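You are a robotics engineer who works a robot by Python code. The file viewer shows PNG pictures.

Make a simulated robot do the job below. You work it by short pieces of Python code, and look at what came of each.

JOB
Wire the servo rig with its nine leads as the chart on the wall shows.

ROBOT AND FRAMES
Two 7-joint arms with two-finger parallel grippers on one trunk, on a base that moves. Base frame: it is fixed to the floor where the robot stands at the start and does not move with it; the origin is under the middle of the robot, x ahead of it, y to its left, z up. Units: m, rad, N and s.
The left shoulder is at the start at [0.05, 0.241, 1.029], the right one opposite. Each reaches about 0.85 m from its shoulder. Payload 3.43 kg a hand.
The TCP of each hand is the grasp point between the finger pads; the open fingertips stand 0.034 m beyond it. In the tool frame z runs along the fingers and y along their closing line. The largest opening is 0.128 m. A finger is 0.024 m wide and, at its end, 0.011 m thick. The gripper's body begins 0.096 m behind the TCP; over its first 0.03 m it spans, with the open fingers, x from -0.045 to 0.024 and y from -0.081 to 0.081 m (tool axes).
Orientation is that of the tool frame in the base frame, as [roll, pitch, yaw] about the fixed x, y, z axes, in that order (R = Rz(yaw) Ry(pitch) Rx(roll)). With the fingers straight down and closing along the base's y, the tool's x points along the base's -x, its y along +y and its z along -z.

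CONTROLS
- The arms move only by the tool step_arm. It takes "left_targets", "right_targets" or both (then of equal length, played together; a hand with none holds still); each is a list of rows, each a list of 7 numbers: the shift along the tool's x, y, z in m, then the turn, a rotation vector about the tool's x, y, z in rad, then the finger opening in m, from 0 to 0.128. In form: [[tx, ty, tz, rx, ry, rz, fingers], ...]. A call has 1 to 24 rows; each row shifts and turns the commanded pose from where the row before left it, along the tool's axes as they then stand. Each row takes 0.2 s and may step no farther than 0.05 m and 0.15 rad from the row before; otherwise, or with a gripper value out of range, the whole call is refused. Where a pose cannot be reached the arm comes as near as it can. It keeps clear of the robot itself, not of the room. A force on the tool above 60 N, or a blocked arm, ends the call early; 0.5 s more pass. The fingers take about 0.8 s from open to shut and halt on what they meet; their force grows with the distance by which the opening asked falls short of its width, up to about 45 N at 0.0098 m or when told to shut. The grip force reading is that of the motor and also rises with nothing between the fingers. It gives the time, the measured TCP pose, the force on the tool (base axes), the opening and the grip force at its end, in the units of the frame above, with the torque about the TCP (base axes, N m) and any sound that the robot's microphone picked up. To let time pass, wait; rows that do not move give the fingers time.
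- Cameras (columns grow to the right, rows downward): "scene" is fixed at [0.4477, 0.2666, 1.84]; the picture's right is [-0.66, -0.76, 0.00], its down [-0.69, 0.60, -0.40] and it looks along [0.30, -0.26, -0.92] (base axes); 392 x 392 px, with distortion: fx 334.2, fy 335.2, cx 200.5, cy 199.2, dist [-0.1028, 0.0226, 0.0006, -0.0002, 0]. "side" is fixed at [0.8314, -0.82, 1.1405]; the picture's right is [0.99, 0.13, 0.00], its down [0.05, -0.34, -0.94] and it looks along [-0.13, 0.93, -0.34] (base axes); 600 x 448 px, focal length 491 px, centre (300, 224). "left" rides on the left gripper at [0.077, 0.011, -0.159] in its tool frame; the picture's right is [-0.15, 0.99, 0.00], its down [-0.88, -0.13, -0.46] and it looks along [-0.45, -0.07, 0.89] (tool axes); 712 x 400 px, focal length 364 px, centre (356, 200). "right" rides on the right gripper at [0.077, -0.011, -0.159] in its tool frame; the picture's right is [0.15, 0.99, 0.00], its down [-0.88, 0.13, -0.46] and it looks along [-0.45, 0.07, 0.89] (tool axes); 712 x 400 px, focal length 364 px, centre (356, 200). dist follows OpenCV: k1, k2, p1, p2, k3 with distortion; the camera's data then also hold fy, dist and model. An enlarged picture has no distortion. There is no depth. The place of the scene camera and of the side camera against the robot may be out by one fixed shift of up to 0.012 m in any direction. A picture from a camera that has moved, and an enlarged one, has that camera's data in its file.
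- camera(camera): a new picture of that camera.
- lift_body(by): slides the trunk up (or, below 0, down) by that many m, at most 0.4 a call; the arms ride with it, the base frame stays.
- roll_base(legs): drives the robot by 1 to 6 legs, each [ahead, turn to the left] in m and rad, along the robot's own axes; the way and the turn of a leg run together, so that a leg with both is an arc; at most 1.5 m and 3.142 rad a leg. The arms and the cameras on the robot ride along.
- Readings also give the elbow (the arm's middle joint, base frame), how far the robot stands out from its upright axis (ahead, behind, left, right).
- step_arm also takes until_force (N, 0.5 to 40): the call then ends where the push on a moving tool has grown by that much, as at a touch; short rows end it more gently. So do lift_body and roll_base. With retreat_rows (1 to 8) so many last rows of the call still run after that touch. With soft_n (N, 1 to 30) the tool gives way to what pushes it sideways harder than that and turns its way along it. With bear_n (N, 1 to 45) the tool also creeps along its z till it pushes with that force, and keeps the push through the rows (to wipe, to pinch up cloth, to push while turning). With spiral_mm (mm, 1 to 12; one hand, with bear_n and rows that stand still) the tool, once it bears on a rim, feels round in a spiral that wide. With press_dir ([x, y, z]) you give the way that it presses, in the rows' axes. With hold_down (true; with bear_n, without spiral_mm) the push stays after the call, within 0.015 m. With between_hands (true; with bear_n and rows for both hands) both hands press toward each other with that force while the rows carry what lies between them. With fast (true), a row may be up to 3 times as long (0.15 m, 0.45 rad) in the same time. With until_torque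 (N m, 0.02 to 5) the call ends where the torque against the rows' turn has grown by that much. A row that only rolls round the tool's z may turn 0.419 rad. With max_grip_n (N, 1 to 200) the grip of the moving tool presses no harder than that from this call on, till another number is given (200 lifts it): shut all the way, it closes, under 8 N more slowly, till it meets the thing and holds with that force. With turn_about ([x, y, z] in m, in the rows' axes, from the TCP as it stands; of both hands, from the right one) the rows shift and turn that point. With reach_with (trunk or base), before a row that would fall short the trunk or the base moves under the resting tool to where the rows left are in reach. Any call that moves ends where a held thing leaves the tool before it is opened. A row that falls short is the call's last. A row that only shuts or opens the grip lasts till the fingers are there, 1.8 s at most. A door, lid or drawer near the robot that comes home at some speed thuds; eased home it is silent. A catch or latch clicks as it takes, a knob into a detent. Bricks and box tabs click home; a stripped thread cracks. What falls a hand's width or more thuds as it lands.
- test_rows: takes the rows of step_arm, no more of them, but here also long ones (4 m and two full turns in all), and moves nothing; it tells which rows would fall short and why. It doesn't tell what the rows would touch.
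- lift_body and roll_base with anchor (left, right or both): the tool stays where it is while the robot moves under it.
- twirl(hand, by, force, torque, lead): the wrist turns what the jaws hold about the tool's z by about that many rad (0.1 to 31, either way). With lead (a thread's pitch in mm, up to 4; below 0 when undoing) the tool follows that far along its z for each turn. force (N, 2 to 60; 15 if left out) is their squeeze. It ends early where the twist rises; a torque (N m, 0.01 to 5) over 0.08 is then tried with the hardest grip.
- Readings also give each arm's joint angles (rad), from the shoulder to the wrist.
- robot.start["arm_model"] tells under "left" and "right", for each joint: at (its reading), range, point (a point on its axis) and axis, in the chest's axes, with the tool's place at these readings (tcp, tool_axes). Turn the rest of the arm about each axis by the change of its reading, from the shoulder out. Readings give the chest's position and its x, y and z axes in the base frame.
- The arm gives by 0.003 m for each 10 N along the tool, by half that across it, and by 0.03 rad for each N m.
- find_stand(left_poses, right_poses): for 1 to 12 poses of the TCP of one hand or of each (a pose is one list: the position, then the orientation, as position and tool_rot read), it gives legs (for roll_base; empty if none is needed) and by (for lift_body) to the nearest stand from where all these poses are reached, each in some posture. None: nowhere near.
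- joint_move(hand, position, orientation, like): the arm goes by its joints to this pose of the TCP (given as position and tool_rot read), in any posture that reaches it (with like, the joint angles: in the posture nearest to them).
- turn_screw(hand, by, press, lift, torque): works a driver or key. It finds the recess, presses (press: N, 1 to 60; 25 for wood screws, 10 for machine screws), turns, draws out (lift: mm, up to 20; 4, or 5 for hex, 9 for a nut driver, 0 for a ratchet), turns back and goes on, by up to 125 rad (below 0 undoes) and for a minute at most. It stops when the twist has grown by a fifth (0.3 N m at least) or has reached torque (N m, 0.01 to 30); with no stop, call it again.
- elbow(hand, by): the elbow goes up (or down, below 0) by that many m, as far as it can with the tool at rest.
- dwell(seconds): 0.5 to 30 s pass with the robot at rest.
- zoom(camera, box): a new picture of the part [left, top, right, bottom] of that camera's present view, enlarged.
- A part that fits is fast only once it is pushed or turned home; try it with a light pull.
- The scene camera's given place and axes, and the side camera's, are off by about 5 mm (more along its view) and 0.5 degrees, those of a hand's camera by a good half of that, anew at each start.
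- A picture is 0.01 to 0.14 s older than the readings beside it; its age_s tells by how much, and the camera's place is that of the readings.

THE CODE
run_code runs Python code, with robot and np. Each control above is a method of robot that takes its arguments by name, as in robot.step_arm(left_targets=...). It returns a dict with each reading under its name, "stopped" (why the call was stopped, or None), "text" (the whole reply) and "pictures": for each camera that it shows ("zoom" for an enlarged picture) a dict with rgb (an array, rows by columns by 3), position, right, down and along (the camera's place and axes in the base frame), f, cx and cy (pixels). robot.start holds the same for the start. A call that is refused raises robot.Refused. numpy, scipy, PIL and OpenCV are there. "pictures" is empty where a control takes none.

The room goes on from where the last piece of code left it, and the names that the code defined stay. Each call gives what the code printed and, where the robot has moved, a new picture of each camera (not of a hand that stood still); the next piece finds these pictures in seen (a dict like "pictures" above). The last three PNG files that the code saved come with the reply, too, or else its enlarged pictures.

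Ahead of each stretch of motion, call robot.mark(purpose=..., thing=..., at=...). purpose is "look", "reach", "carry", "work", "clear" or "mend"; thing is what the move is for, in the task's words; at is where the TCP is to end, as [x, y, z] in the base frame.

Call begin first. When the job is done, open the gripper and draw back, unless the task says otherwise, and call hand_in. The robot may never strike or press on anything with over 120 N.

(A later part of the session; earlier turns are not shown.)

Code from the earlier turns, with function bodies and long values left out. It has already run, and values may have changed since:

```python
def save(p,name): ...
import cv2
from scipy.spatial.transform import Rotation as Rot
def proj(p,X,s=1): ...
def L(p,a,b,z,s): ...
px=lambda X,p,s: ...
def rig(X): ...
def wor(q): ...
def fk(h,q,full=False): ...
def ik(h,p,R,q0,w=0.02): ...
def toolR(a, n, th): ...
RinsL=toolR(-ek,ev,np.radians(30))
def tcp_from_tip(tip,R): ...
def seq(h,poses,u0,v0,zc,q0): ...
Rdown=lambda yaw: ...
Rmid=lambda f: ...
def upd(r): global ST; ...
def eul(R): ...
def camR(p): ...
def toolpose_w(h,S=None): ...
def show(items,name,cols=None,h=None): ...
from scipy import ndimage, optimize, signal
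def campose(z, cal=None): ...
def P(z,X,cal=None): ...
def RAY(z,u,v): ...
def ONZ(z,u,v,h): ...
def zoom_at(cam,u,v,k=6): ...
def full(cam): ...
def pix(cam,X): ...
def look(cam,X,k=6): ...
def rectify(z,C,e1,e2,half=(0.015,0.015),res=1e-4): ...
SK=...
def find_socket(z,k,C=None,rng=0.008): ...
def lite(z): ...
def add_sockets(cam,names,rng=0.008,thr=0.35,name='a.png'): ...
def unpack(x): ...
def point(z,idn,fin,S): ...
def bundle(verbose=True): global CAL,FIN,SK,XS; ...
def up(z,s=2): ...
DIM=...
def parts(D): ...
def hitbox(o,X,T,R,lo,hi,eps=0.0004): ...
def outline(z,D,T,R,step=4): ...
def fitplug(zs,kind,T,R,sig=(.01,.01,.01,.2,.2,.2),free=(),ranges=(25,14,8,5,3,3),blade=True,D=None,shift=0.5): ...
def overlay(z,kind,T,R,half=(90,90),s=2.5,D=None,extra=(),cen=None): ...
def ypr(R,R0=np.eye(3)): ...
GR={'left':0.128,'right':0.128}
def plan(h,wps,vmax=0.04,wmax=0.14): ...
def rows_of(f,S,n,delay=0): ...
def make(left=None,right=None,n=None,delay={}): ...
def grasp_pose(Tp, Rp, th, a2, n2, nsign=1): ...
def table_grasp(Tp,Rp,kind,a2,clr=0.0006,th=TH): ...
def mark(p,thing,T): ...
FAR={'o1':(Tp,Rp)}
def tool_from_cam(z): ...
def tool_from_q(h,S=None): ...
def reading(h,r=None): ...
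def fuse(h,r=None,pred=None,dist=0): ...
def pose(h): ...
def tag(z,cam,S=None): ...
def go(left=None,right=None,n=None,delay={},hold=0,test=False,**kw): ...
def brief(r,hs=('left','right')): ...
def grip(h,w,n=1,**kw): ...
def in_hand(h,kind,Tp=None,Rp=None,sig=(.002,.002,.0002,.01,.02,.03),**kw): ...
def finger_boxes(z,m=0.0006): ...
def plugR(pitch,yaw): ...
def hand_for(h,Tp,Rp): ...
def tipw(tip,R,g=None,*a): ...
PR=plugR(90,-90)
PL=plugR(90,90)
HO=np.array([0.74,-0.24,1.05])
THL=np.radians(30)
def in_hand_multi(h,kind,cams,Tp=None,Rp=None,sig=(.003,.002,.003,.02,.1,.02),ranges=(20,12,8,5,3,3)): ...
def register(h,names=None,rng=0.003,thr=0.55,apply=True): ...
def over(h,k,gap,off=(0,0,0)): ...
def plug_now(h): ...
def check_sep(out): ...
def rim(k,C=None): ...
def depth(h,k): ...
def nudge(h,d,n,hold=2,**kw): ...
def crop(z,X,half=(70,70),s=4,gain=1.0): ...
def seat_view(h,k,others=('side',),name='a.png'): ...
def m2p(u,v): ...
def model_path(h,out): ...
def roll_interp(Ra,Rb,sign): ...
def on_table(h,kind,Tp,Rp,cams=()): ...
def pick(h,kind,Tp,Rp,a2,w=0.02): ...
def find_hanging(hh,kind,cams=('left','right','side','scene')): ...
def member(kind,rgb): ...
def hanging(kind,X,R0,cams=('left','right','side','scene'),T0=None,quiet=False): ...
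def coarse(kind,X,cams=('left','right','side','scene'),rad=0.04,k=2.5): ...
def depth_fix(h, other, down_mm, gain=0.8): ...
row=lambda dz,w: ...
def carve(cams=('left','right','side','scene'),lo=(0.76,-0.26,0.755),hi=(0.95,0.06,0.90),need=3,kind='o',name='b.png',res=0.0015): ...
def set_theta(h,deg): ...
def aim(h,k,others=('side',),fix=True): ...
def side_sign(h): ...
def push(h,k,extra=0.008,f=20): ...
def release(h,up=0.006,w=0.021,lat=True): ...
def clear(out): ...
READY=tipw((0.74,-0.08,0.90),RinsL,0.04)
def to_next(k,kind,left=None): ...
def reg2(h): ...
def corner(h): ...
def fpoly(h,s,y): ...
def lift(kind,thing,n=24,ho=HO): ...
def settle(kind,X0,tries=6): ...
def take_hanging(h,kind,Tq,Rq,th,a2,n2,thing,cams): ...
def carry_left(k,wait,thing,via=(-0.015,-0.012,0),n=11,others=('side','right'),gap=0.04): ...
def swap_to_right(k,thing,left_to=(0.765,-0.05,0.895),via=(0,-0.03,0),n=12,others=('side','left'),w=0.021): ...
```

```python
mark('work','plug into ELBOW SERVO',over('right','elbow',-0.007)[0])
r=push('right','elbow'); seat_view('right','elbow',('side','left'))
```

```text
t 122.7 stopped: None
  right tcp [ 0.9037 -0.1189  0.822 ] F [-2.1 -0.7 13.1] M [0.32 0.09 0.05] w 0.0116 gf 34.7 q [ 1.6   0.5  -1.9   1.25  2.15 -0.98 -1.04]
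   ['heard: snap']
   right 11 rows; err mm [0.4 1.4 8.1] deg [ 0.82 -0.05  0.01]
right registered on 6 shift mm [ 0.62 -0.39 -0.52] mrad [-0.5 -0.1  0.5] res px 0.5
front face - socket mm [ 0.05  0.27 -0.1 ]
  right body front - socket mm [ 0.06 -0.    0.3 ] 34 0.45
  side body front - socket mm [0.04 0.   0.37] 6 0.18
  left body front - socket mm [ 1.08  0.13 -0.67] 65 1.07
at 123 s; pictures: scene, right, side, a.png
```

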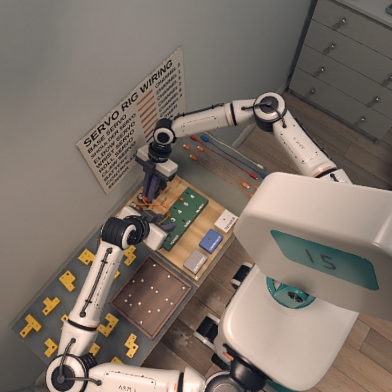

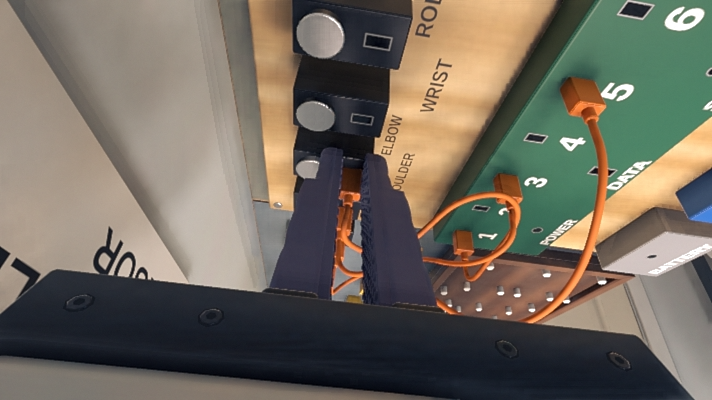

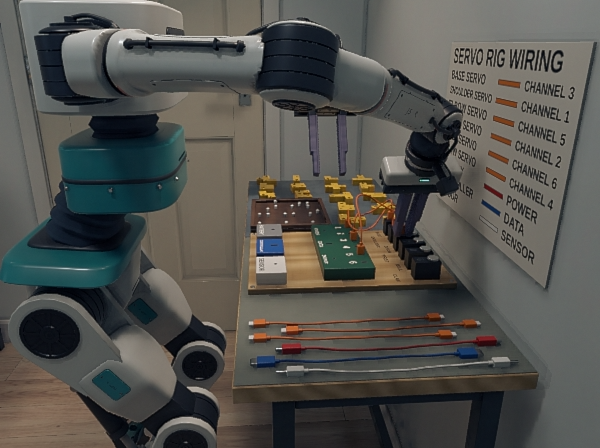

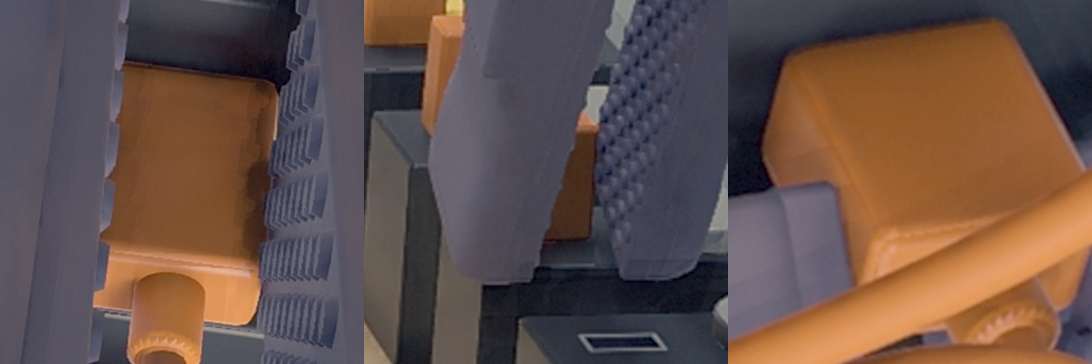

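```python
def next_lead(k,kind,thing,sock,left=None,w=0.019):
    mark('clear',sock,pose('right')[0]+[0,-0.05,0.06])
    r=release('right',w=w); Tr,Rr=pose('right')
    Tp,Rp=FAR[k]; Tg,Rg=table_grasp(Tp,Rp,kind,0.0); W=DIM[kind]['W']+0.009; tip=Tr+Rr[:,2]*0.034
    f=lambda s: Rr@Rot.from_rotvec(Rot.from_matrix(Rr.T@Rg).as_rotvec()*s).as_matrix()
    wr=[(Tr+[0,-0.018,0.022],Rr,w+0.002,0.012),tipw((min(tip[0],0.895),tip[1]-0.075,0.86),f(0.08),W),tipw((min(tip[0],0.885)*0.6+0.4*min(Tp[0],0.885),0.3*tip[1]+0.7*Tp[1]-0.015,0.87),f(0.5),W),(Tg+[-0.02,0,0.055],f(0.9),W),(Tg+[-0.008,0,0.016],Rg,W,0.025)]
    wl=left or [READY]; clear(make(wl,wr)); mark('reach',thing,Tg)
    r=go(left=wl,right=wr); reg2('right')
    Tp,Rp,ims=on_table('right',kind,*FAR[k],('side',)); show(ims,'b.png'); return Tp,Rp
Tp,Rp=next_lead('o3','o','fourth orange lead','plug in ELBOW SERVO')
```

```text
t 123.7 stopped: None
  right tcp [ 0.9044 -0.1193  0.8219] F [-1.2 -1.1  2.7] M [ 0.01 -0.   -0.02] w 0.0188 gf 0.1 q [ 1.61  0.5  -1.91  1.25  2.14 -0.99 -1.03]
left 20 rows: body max u 0.838 wrist max u 0.766 body min z 0.993 tip z [0.895 0.895 0.896 0.896 0.897 0.897 0.898 0.899 0.899 0.9   0.9  ]
right 20 rows: body max u 0.977 wrist max u 0.905 body min z 0.789 tip z [0.792 0.802 0.842 0.862 0.866 0.868 0.87  0.857 0.831 0.8   0.768]
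t 128.6 stopped: None
  left tcp [ 0.7394 -0.0623  0.9294] F [0.2 0.4 1.2] M [0.01 0.04 0.  ] w 0.0398 gf 0.0 q [ 1.49  0.53 -1.41  1.94  1.64 -1.19 -0.18]
  right tcp [ 0.8537 -0.3431  0.7807] F [-0.9 -0.   0.1] M [-0.   -0.02  0.01] w 0.0217 gf 0.1 q [ 1.34  1.16 -2.15  2.09 -0.33 -0.96 -1.15]
   left 20 rows; err mm [-1.5  1.9 -0.1] deg [-0.08  0.1  -0.01]
   right 20 rows; err mm [ 0.2  0.6 -3.4] deg [-0.14  0.05 -0.09]
right registered on 2 shift mm [0.39 0.08 0.49] mrad [ 0.3 -0.1 -0.3] res px 0.2
on table [ 0.8989 -0.343   0.7445] moved [1.72 0.51 0.13] [ 0.2 -0.  -0.1] {'rms': 0.79, 'n': 202, 'of': 202, 'shift': [-0.5, -0.2, 1.4, 1.0]}
at 129 s; pictures: scene, right, left, side, b.png
```

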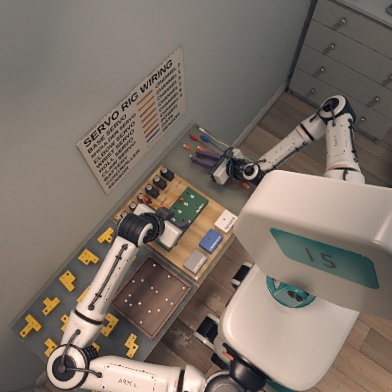

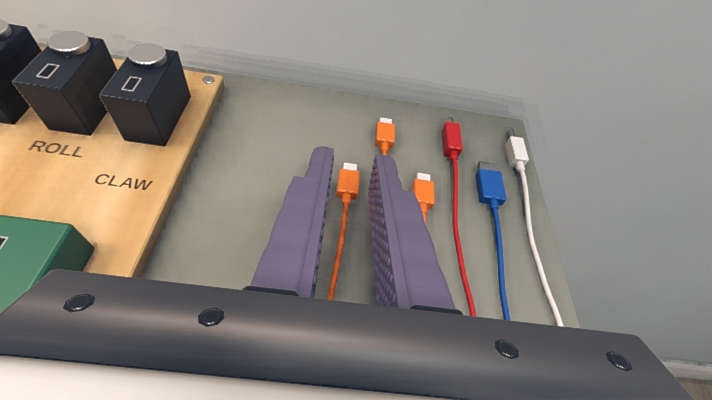

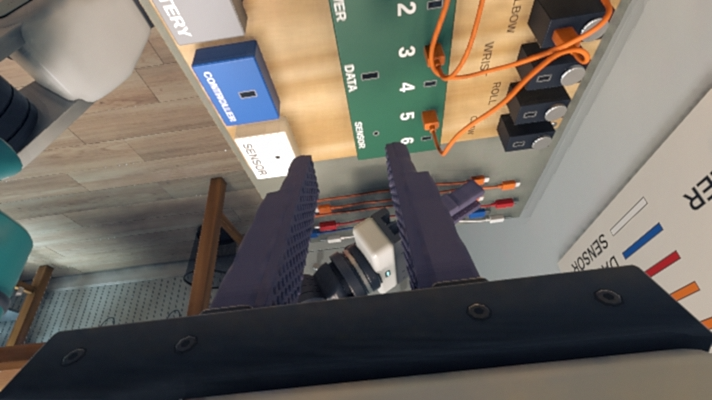

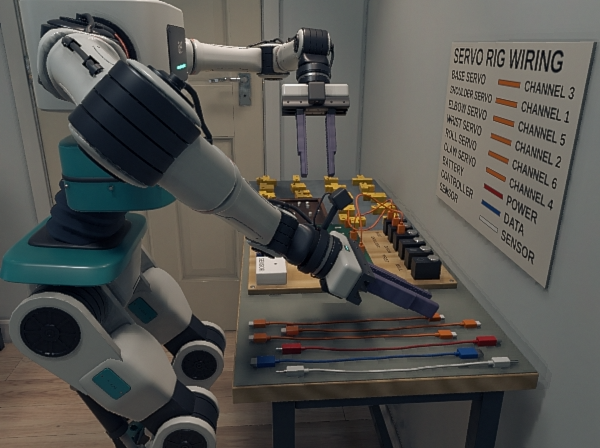

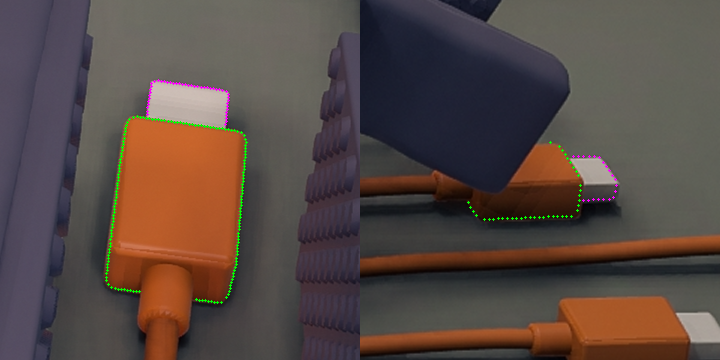

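```python
def pick(h,kind,Tp,Rp,a2,w=0.02):
    Tg,Rg=table_grasp(Tp,Rp,kind,a2)
    r=go(**{h:[(Tg,Rg,w,0.006)]},until_force=6)
    if r['stopped']: return False
    r=grip(h,0.0,max_grip_n=35); reg2(h)
    Rflat=Rot.from_euler('z',np.arctan2(Rp[1,0],Rp[0,0])).as_matrix()
    z,T2,R2=in_hand(h,kind,Tp,Rflat,sig=(.002,.002,.0002,.01,.002,.02)); corner(h)
    show([overlay(z,kind,T2,R2,half=(190,190),s=0.8)],'c.png'); return abs(r[h+'_grip_width']-DIM[kind]['W']+0.001)<0.0015
ok=pick('right','o',Tp,Rp,-0.0002,0.018)
if ok:
    r=lift('o','fourth orange lead')
    X=settle('o',HO+[0,0.036,-0.187]); reg2('left'); reg2('right')
    Tq,Rq=hanging('o',X,PL)
```

```text
t 130.5 stopped: None
  right tcp [ 0.863  -0.343   0.7683] F [ 1.8 -1.   1.7] M [-0.07 -0.08  0.  ] w 0.0178 gf 0.8 q [ 1.31  1.12 -2.14  2.03 -0.35 -0.95 -1.12]
   right 3 rows; err mm [-0.2  0.4  1.2] deg [-0.24 -0.08 -0.03]
t 131.3 stopped: None
  right tcp [ 0.8628 -0.3432  0.7685] F [ 1.2 -2.   2.5] M [-0.07 -0.09 -0.05] w 0.0119 gf 31.9 q [ 1.31  1.12 -2.14  2.03 -0.36 -0.95 -1.11]
right registered on 2 shift mm [ 0.51 -0.51  0.02] mrad [ 0.   0.  -0.3] res px 0.1
right in hand [-4.73  0.06 42.58] moved [-0.08 -0.91  0.05] [ 0.  -0.   0.1] {'rms': 0.8, 'n': 76, 'of': 77, 'shift': [0.0, -0.0]}
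right finger corner a2,n2 mm 0.19 18.8 end face over the horn 5.49
t 136.4 stopped: None
  right tcp [ 0.7406 -0.265   1.0861] F [ 0.7  0.1 -0.7] M [-0.04  0.02  0.  ] w 0.0118 gf 32.0 q [ 2.24  1.13 -1.8   1.81  2.32 -1.55 -0.82]
   right 24 rows; err mm [ 0.3 -1.1  0.7] deg [0.28 0.42 0.72]
[ 0.7345 -0.2155  0.862 ] 3.57 | [ 0.736 -0.211  0.862] 3.64 | [ 0.736  -0.211   0.8605] 3.64 | [ 0.736  -0.211   0.8605] 3.64 | 
left registered on 8 shift mm [-0.45  1.17  0.34] mrad [ 0.3 -0.1  0.1] res px 0.4
right registered on 7 shift mm [ 0.27 -0.5   0.16] mrad [-0.7  0.4 -5.7] res px 0.9
hanging [ 0.7361 -0.2109  0.8527] twist/tilt [-9.1  2.6  0.6] {'rms': 0.68, 'n': 255, 'of': 278, 'shift': [-0.8, -0.3, -1.3, -0.7, -1.0, 0.3, -0.0, 0.2]}
at 140 s; pictures: scene, right, side, c.png, a.png
```

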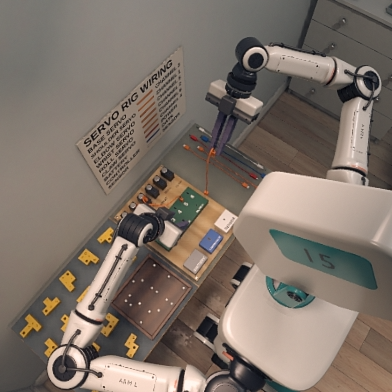

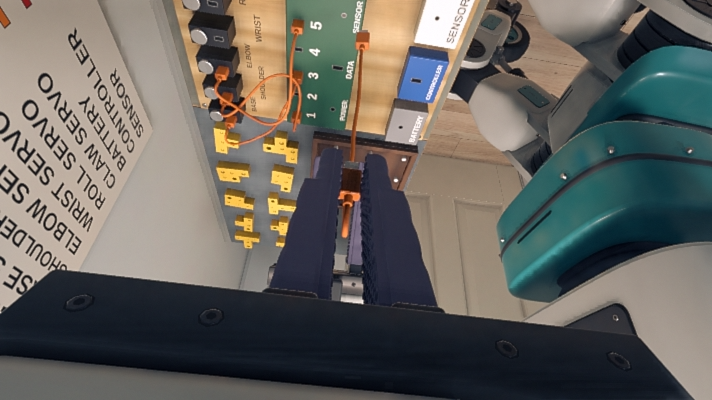

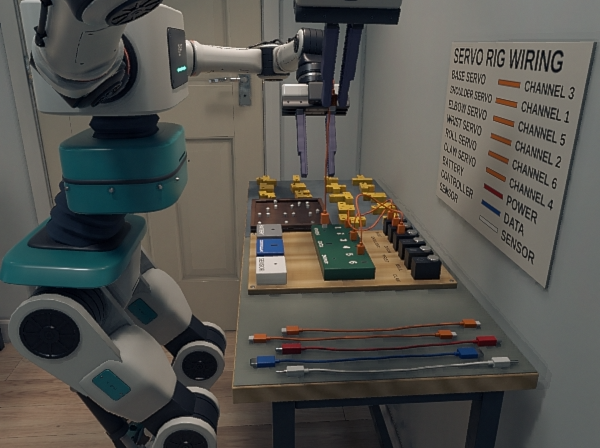

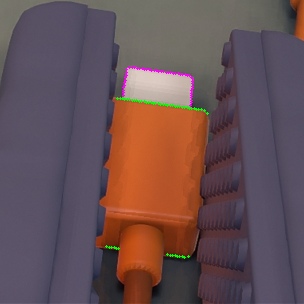

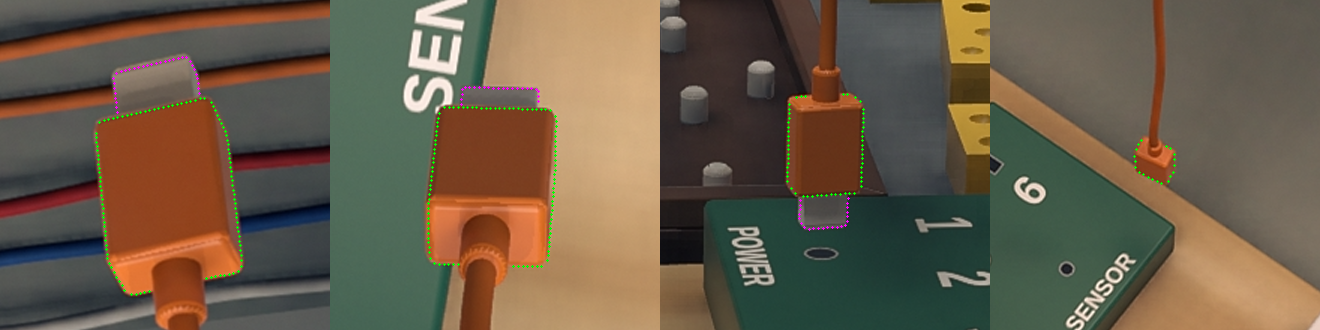

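```python
C=np.array([0.85,-0.075,0.82])
za=look('right',C,3.5); zb=look('side',C,5.5); zc=look('scene',C,4); zd=look('left',C+[0,-0.03,0],2)
show([crop(za,C,(230,190),1.5),crop(zb,C,(230,190),1.5)],'a.png'); show([zc,zd],'c.png')
def carve2(zs,lo,hi,need,kind='o',res=0.001):
    ax=[np.arange(a,b,res) for a,b in zip(lo,hi)]; G=np.stack(np.meshgrid(*ax,indexing='ij'),-1).reshape(-1,3); S=np.zeros(len(G))
    for z in zs:
        m=cv2.dilate((member(kind,z['rgb'])>0.4).astype(np.uint8),np.ones((2,2),np.uint8)); uv=P(z,G); S+=ndimage.map_coordinates(m,[uv[:,1]-.5,uv[:,0]-.5],order=0,cval=0)
    return G[S>=need]
def plot_cloud(Q,lo,hi,name,k=3500):
    im=np.full((int((hi[0]-lo[0])*k),int((hi[1]-lo[1])*k),3),255,np.uint8); f=lambda X:(int((hi[1]-X[1])*k),int((hi[0]-X[0])*k))
    cm=cv2.applyColorMap(np.arange(256,dtype=np.uint8)[None],cv2.COLORMAP_JET)[0][:,::-1]; col=lambda z:cm[int(np.clip((z-0.77)/0.12,0,1)*255)].tolist()
    for X in Q[np.argsort(Q[:,2])]: cv2.circle(im,f(X),2,col(X[2]),-1)
    for kk,X in SK.items(): cv2.polylines(im,[np.array([f(p) for p in rim(kk)])],True,(0,0,0),1); cv2.putText(im,kk,(f(X)[0]-12,f(X)[1]+34),0,0.45,(0,0,0),1)
    for i,zv in enumerate(np.arange(0.77,0.891,0.02)): cv2.putText(im,'%.2f'%zv,(5+45*i,im.shape[0]-6),0,0.45,col(zv),2)
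    save(im,name)
lo,hi=(0.775,-0.2,0.79),(0.935,0.04,0.90)
Q=carve2([za,zb,zc,zd],lo,hi,3); plot_cloud(Q,lo,hi,'b.png')
```

```text
at 140 s; pictures: a.png, c.png, b.png
```

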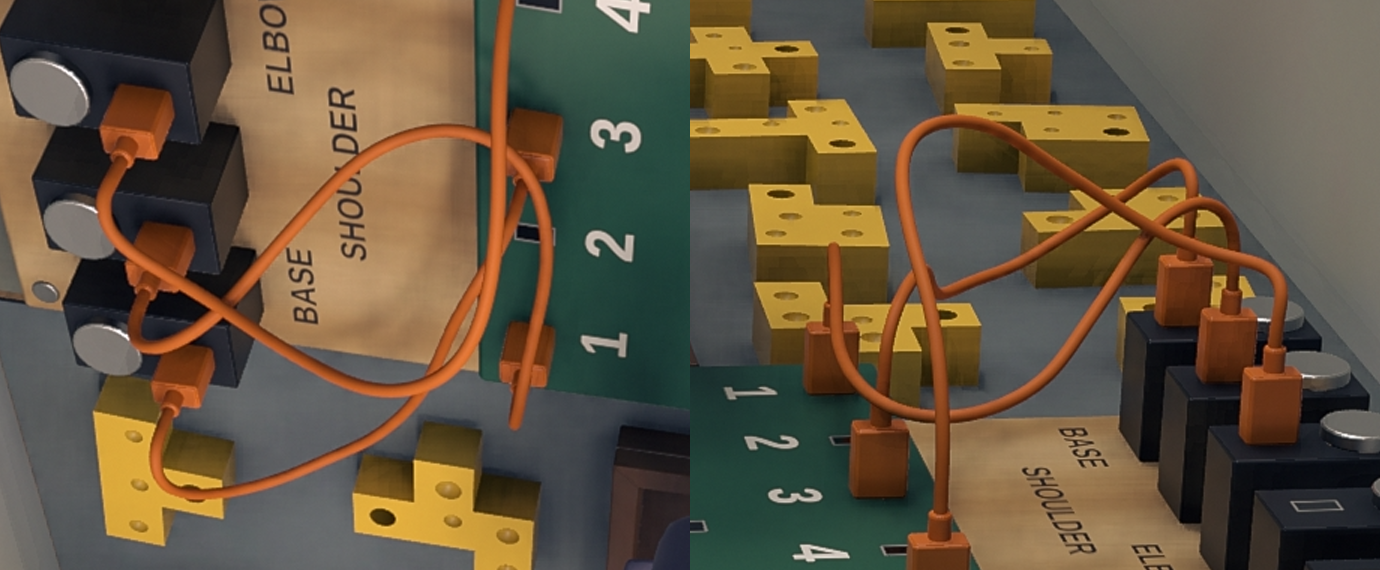

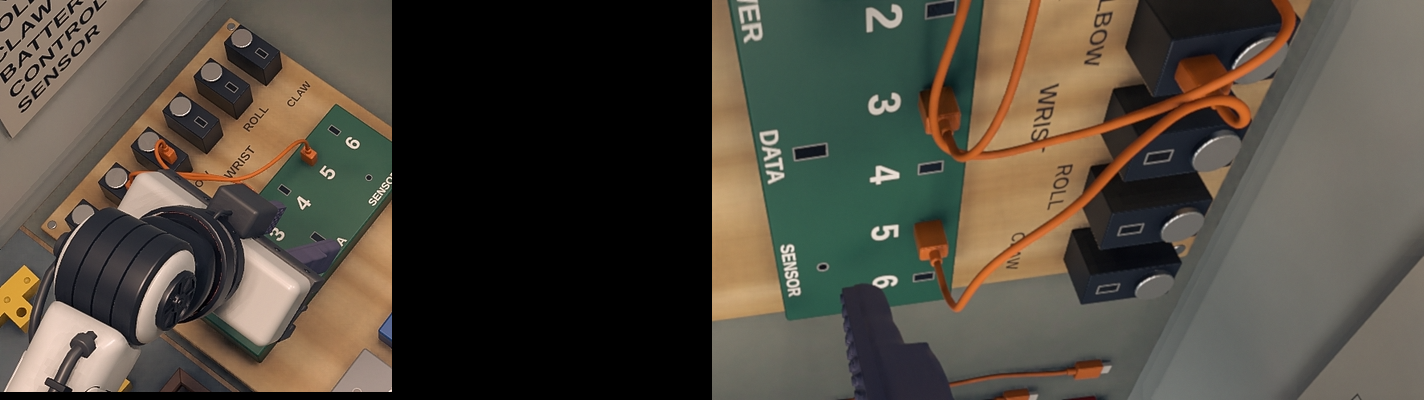

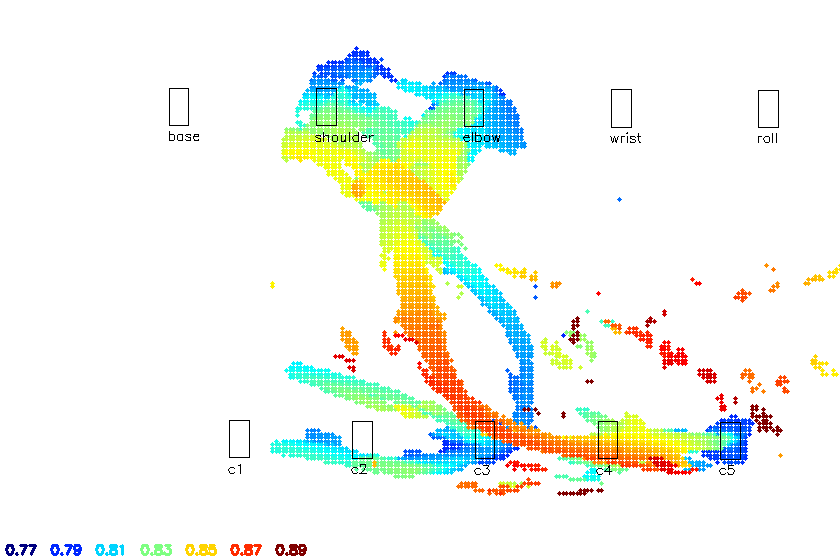

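```python
Tq,Rq=hanging('o',X,Rq,T0=Tq)
Tq,Rq=take_hanging('left','o',Tq,Rq,THL,-0.003,0.007,'free plug of the fourth orange lead',['left','right','side'])
```

```text
hanging [ 0.7361 -0.2109  0.8527] twist/tilt [-9.   2.7  0.6] {'rms': 0.67, 'n': 255, 'of': 278, 'shift': [-0.9, -0.3, -1.3, -0.8, -1.0, 0.3, -0.0, 0.2]}
t 142.5 stopped: None
  left tcp [ 0.7338 -0.1957  0.8907] F [ 0.4 -0.6  0.3] M [ 0.   -0.04  0.  ] w 0.0286 gf 0.1 q [ 1.45  0.14 -1.51  1.73  1.38 -1.08  0.19]
   left 7 rows; err mm [-0.6 -0.1  0.2] deg [0.28 0.2  0.03]
left registered on 5 shift mm [-0.34  0.18 -0.26] mrad [ 0.1 -0.2 -0.1] res px 0.3
before closing, plug off by [ 0.1 -0.9  1.6] [ 1.3 -1.1 -0.2] {'rms': 0.51, 'n': 324, 'of': 325, 'shift': [-1.4, -0.2, -2.3, -1.4, -0.4, 0.6]}
t 143.3 stopped: None
  left tcp [ 0.7335 -0.1956  0.8905] F [-0.1 -0.2  0.6] M [ 0.    0.01 -0.03] w 0.0118 gf 32.1 q [ 1.45  0.14 -1.51  1.73  1.38 -1.08  0.19]
left in hand [ 8.4   0.01 39.5 ] theta 30.7 moved [-0.1  -0.01 -0.07] [0.2 0.1 0. ] {'rms': 0.46, 'n': 154, 'of': 157, 'shift': [-0.9, 0.1, -1.7, -0.4, -0.3, 0.5]} {'rms': 0.36, 'n': 78, 'of': 78, 'shift': [-0.0, -0.0]}
left finger corner a2,n2 mm -2.89 5.9 end face over the horn 1.65
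at 143 s; pictures: scene, left, side, a.png
```

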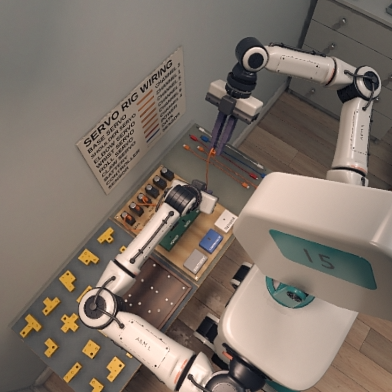

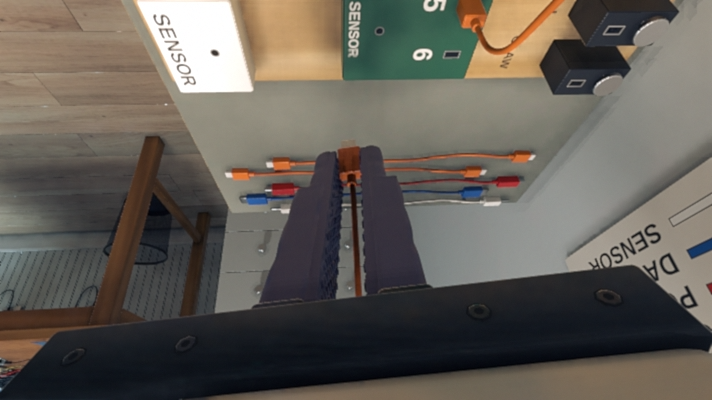

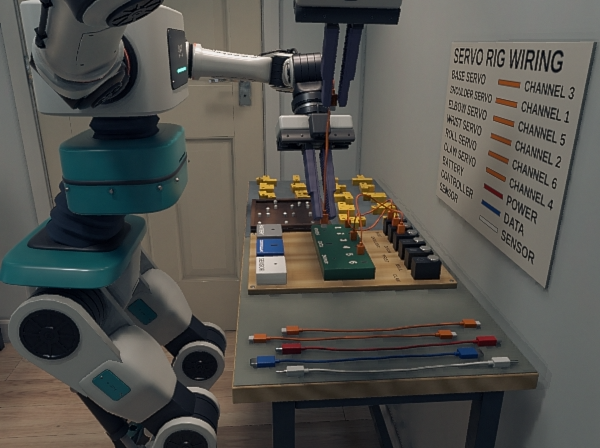

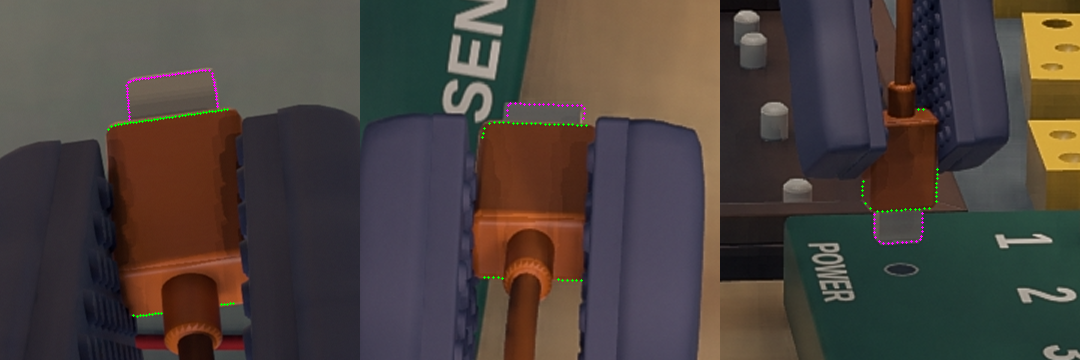

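```python
wl=[over('left','c2',0.05,(-0.055,-0.05,0)),over('left','c2',0.006,(-0.037,0,0))+(None,0.025),over('left','c2',0.0045)+(None,0.008)]
wr=[hand_for('right',[0.79,-0.215,0.96],PR),hand_for('right',[0.85,-0.19,0.90],PR)+(None,0.03),hand_for('right',[0.89,-0.18,0.875],PR)+(None,0.012)]
out=make(wl,wr,n=14); check_sep(out); mark('carry','fourth orange lead to CHANNEL 2',wl[-1][0])
r=go(left=wl,right=wr,n=14); aim('left','c2',('side','right'))
C=SK['c2']+[0.005,0,0.025]
show([crop(look('right',C,4),C,(180,180),1.3),crop(look('side',C,6),C,(150,150),1.56),crop(look('left',C,2.2),C,(180,180),1.3)],'b.png')
```

```text
plug distance [0.201 0.19  0.178 0.173 0.172 0.178 0.186 0.189 0.184 0.18  0.176 0.173 0.17  0.167 0.166] 
v gap [0.033 0.048 0.073 0.093 0.107 0.119 0.127 0.13  0.127 0.124 0.121 0.119 0.117 0.117 0.116]
t 146.5 stopped: None
  left tcp [ 0.8094 -0.0512  0.8247] F [-2.4  1.  -0.7] M [0.01 0.03 0.  ] w 0.0117 gf 32.2 q [ 1.31  0.49 -1.49  1.64  1.58 -1.05 -0.49]
  right tcp [ 0.8914 -0.205   0.9117] F [-0.7  0.4  0.8] M [-0.02  0.01  0.  ] w 0.0118 gf 32.1 q [ 1.78  0.73 -1.89  1.36  2.2  -1.18 -1.09]
   left 14 rows; err mm [ 0.1 -0.8 -2. ] deg [-0.19  0.09  0.35]
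   right 14 rows; err mm [ 1.2 -1.2  1.5] deg [ 0.15  0.04 -0.09]
left registered on 7 shift mm [-0.19  0.1   0.14] mrad [-0.2 -0.9 -0.5] res px 0.5
plug moved in hand [ 0.06 -0.04  0.07] [-0. -0. -0.] {'rms': 1.0, 'n': 78, 'of': 78, 'shift': [-0.0, -0.0]} | socket seen off [ 0.  -0.1  0. ] 0.3
  side differs (right,down) mm [0.89 0.3 ] along own ray 0.41 n 21 of 29 rms 1.11 socket 0.12
right registered on 10 shift mm [-0.15 -0.05 -0.12] mrad [-0.5 -0.4 -0.1] res px 0.4
  right differs (right,down) mm [-0.02 -0.22] along own ray 0.21 n 49 of 62 rms 0.72 socket 0.34
depth fixed by 0.26
tip - socket mm [-0.01 -0.78  2.94] plug turn [-0.3  0.2  0. ]
at 147 s; pictures: scene, right, left, side, a.png, b.png
```

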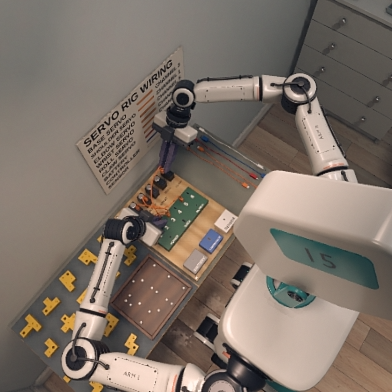

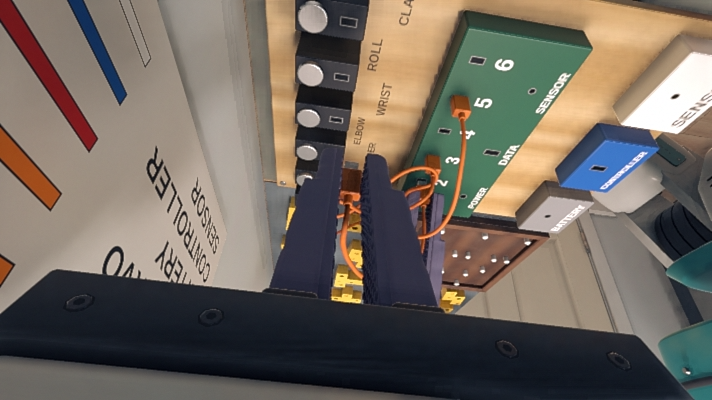

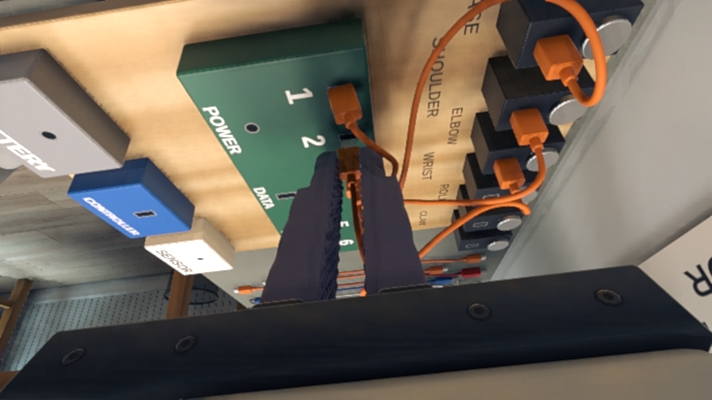

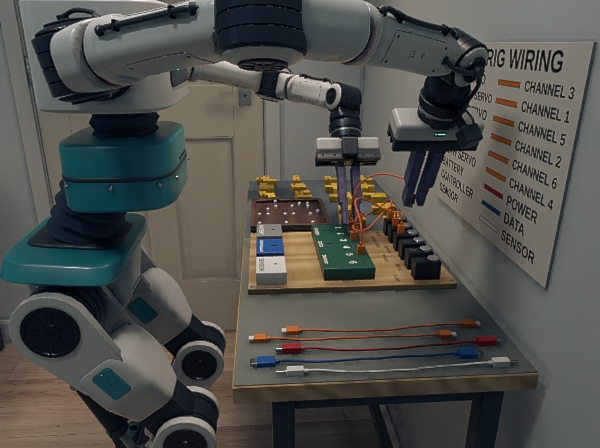

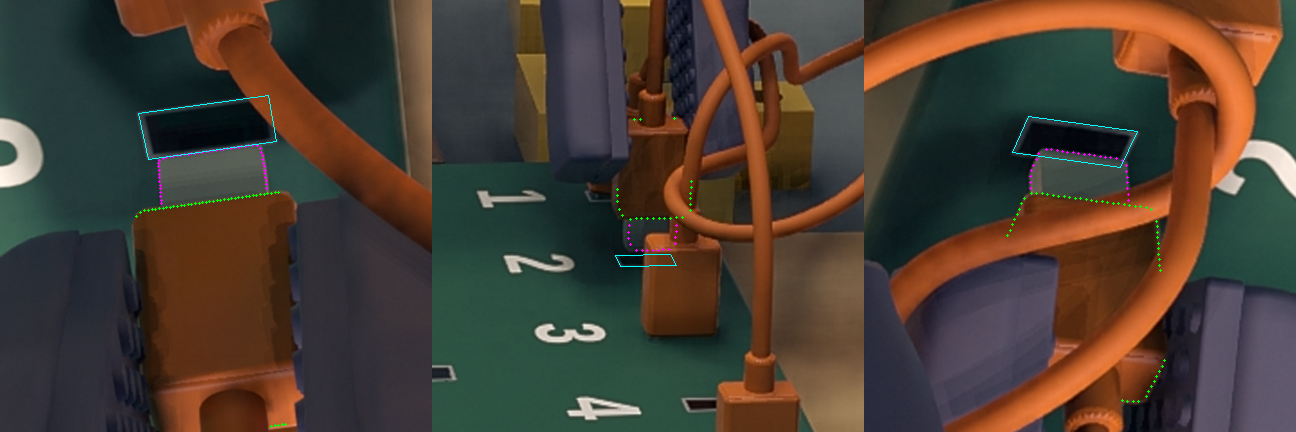

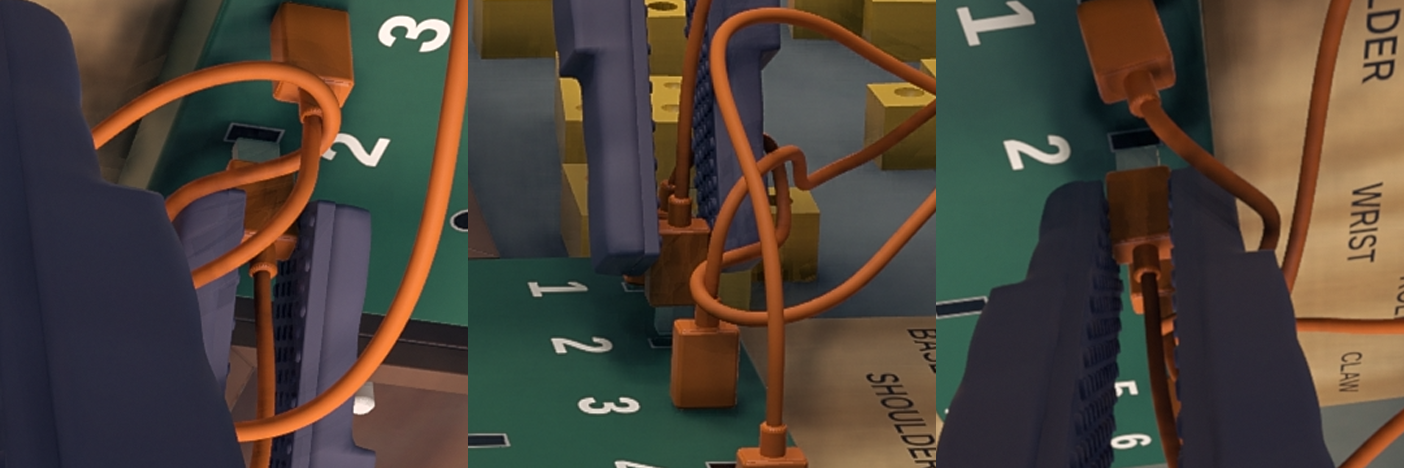

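```python
def check(k,kind='o',cams=('left','side','right'),name=None,fit=True):
    X=SK[k]+[0,0,0.008]; ims=[]
    for c in cams:
        z=look(c,X)
        try:
            T3,R3,info=fitplug([z],kind,SK[k],PL,sig=(.003,.001,.0003,.01,.01,.05),shift=0.01,ranges=(14,8,5,3),blade=False)
            print(k,c,'front - socket mm',((T3-SK[k])*1000).round(2),ypr(R3,PL),info['n'],info['of'],info['rms'])
        except Exception as e: print(k,c,'no fit')
        o,Rc=campose(z); hp=0.02*z['f']/((X-o)@Rc[:,2]); z2=dict(z,rgb=(255*(z['rgb']/255.)**(1/1.5)).astype(np.uint8))
        ims.append(overlay(z2,kind,SK[k],PL,half=(hp,hp),s=200/hp,cen=X))
    if name: show(ims,name)
    return ims
check('c1',name='a.png'); check('c3',cams=('side','right','scene'),name='b.png'); check('shoulder',cams=('left','side','scene'),name='c.png')
```

```text
c1 left front - socket mm [0.88 0.13 1.12] [-0.3 -0.3  9.3] 147 156 1.29
c1 side front - socket mm [0.   0.01 1.6 ] [-0.  0. -0.] 4 19 0.12
numpy/_core/fromnumeric.py:3860: RuntimeWarning: Mean of empty slice.
  return _methods._mean(a, axis=axis, dtype=dtype,
numpy/_core/_methods.py:144: RuntimeWarning: invalid value encountered in scalar divide
  ret = ret.dtype.type(ret / rcount)
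c1 right front - socket mm [0. 0. 0.] [0. 0. 0.] 0 3 nan
c3 side front - socket mm [-0.07  0.    0.29] [-0.  -0.   0.1] 33 35 0.51
c3 right front - socket mm [ 0.07 -0.05  0.2 ] [ 0.1  0.  -0.1] 73 81 0.56
c3 scene front - socket mm [-0.11  0.01 -0.38] [-0.  -0.   0.1] 13 14 0.27
shoulder left front - socket mm [-0.27  0.38  0.57] [-0.  -0.3  0.7] 156 156 1.41
shoulder side front - socket mm [ 0.06 -0.    0.22] [-0.  -0.   0.9] 25 32 0.57
shoulder scene no fit
at 147 s; pictures: a.png, b.png, c.png
```

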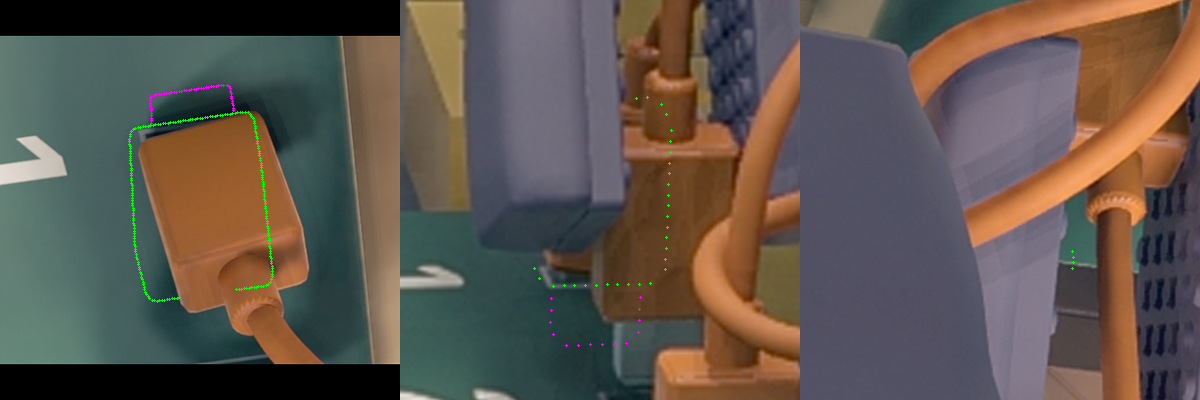

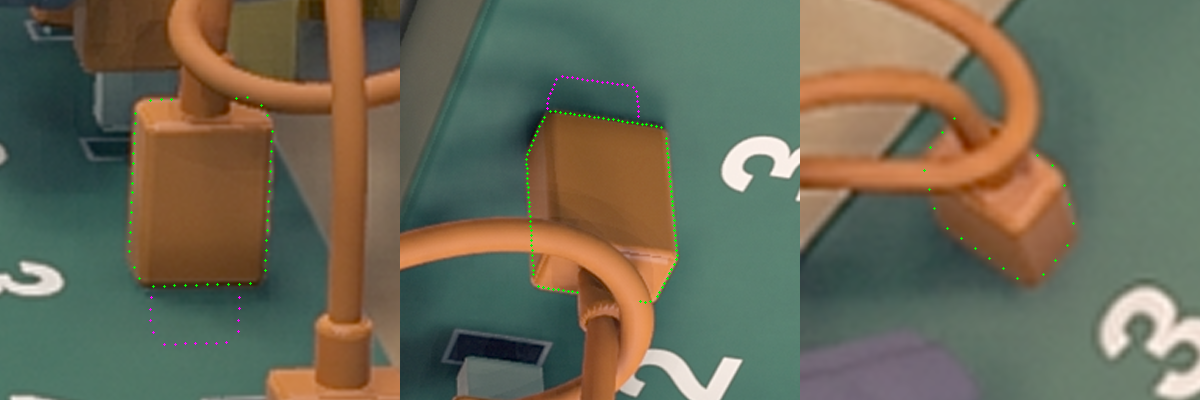

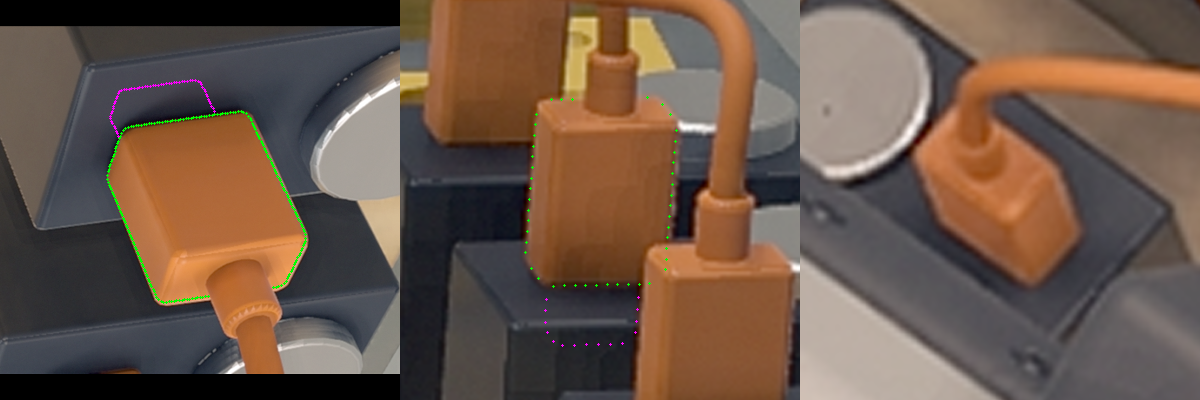

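```python
mark('work','plug into CHANNEL 2',over('left','c2',-0.007)[0])
r=push('left','c2'); seat_view('left','c2',('side','right'))
check('c1',cams=('left','side'),name='b.png')
C=SK['c2']+[0.005,0,0.025]
show([crop(look('right',C,4),C,(180,180),1.3),crop(look('side',C,6),C,(150,150),1.56),crop(look('left',C,2.2),C,(180,180),1.3)],'c.png')
```

```text
t 148.7 stopped: None
  left tcp [ 0.8087 -0.0497  0.8139] F [-1.9  0.5 11.5] M [-0.13  0.08 -0.05] w 0.0117 gf 32.8 q [ 1.29  0.49 -1.5   1.63  1.57 -1.04 -0.52]
   ['heard: snap']
   left 10 rows; err mm [ 0.4 -0.4  7. ] deg [-0.51 -0.36 -0.36]
left registered on 4 shift mm [ 0.55 -0.38  0.74] mrad [-0.4 -0.8 -0.7] res px 0.4
front face - socket mm [ 0.15  0.1  -0.17]
  left body front - socket mm [ 0.16  0.02 -0.14] 27 0.92
  side body front - socket mm [-0.04  0.    0.02] 8 0.43
  right body front - socket mm [0.88 0.02 0.09] 29 0.47
c1 left front - socket mm [0.88 0.17 1.28] [ 0.3 -0.2  9.2] 139 161 1.09
c1 side front - socket mm [ 1.02 -0.    4.67] [-0.  -0.   1.4] 9 14 0.61
at 149 s; pictures: scene, left, side, a.png, b.png, c.png
```

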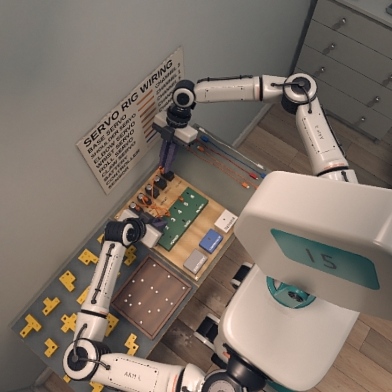

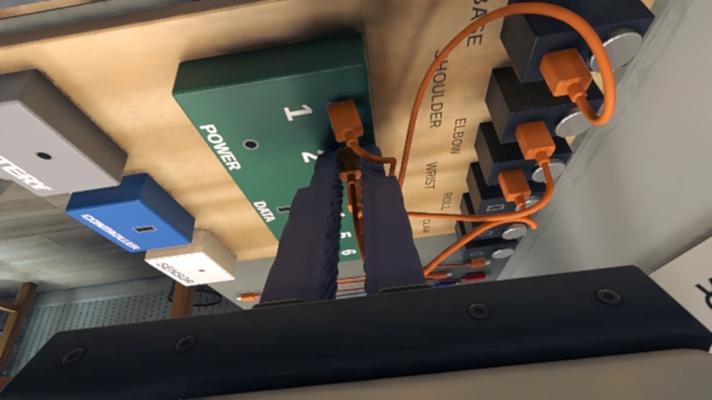

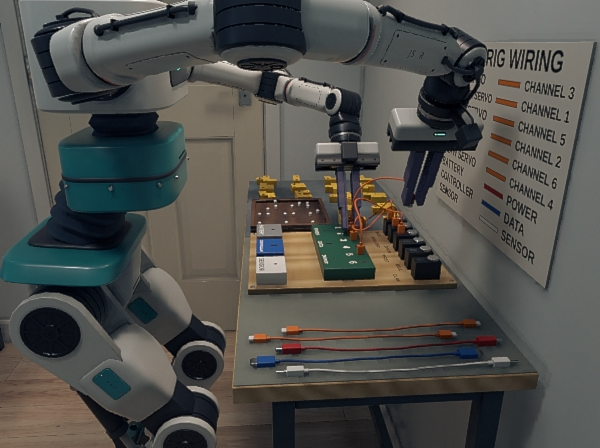

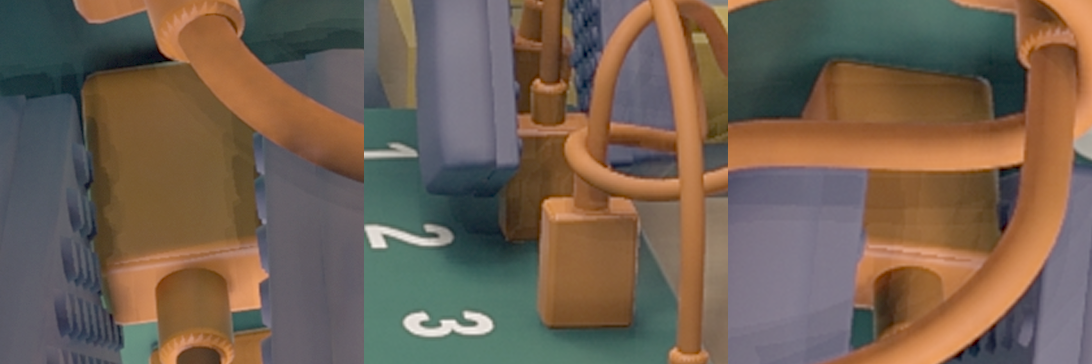

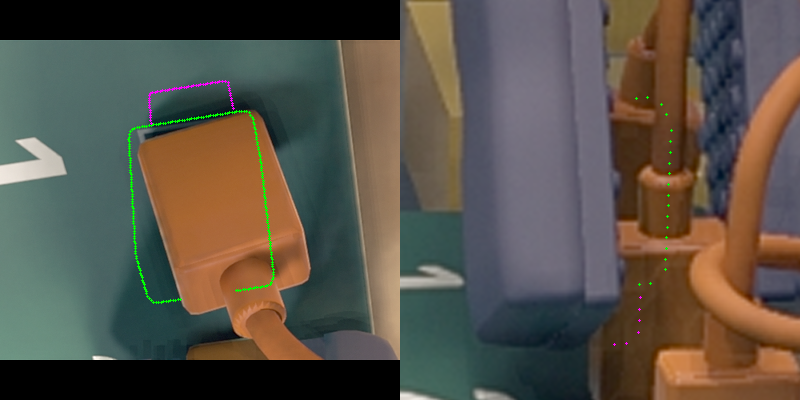

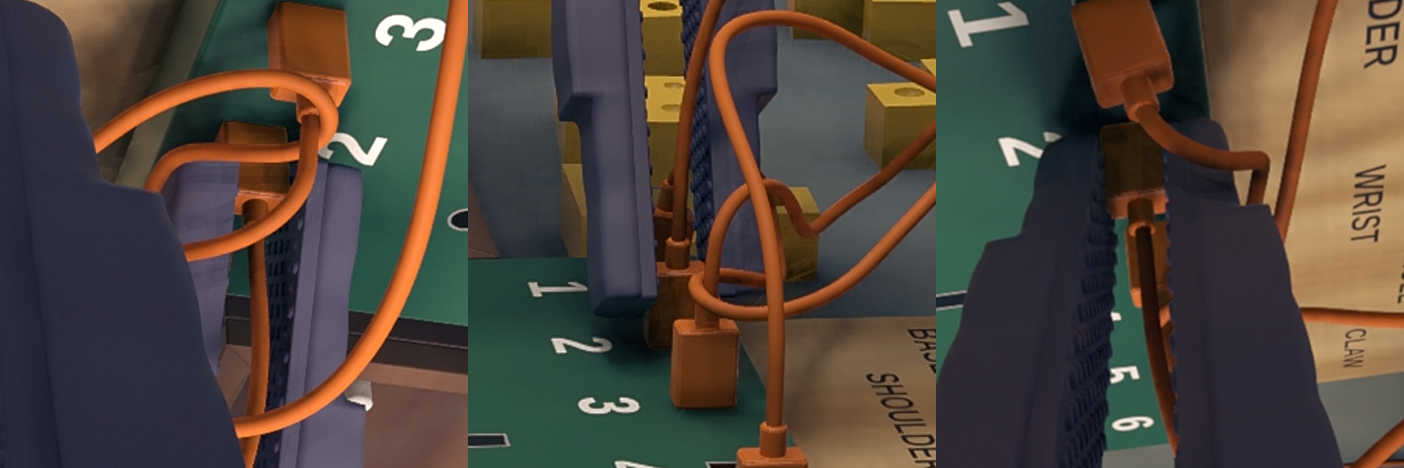

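```python
mark('clear','plug in CHANNEL 2',pose('left')[0]+[-0.01,0.025,0.045])
T,R=pose('left'); row=lambda d,w:list(R.T@np.array(d))+[0,0,0,w]
r=upd(robot.step_arm(left_targets=[row([0.0004,-0.0004,0.003],0.0),row([0.0004,-0.0004,0.003],0.0185),row([0,0,0],0.0185),row([0,0,0],0.0185)])); GR['left']=0.0185; fuse('left',r); brief(r,['left'])
Tl,Rl=pose('left')
r=go(left=[(Tl+[-0.002,0.003,0.004],Rl,0.0185,0.003),(Tl+[-0.0025,0.015,0.02],Rl,0.0185,0.005),(Tl+[-0.007,0.026,0.036],Rl,0.02,0.006)])
reg2('left'); check('c1',cams=('left','side'),name='b.png')
C=SK['c2']+[0.005,0.015,0.025]
show([crop(look('right',C,4),C,(180,180),1.3),crop(look('side',C,6),C,(150,150),1.56),crop(look('left',C,2.2),C,(180,180),1.3)],'c.png')
```

```text
t 149.9 stopped: None
  left tcp [ 0.8094 -0.0509  0.8133] F [-0.3 -0.3  0.8] M [ 0.    0.   -0.05] w 0.0185 gf 0.1 q [ 1.29  0.48 -1.5   1.62  1.57 -1.05 -0.52]
t 152.4 stopped: None
  left tcp [ 0.8031 -0.024   0.8494] F [-0.1  0.6  0.2] M [-0.   -0.02 -0.01] w 0.0185 gf 0.1 q [ 1.35  0.58 -1.47  1.72  1.64 -1.09 -0.51]
   left 11 rows; err mm [1.3 1.5 0.3] deg [-0.    0.03 -0.01]
left registered on 4 shift mm [-0.05  0.72  0.34] mrad [-0.1 -0.1  0.3] res px 0.4
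c1 left front - socket mm [0.84 0.21 1.53] [ 0.  -0.2 13.1] 127 131 1.04
c1 side front - socket mm [ 1.43 -0.01  2.42] [ 0. -0.  2.] 19 32 2.04
at 152 s; pictures: scene, left, side, b.png, c.png
```

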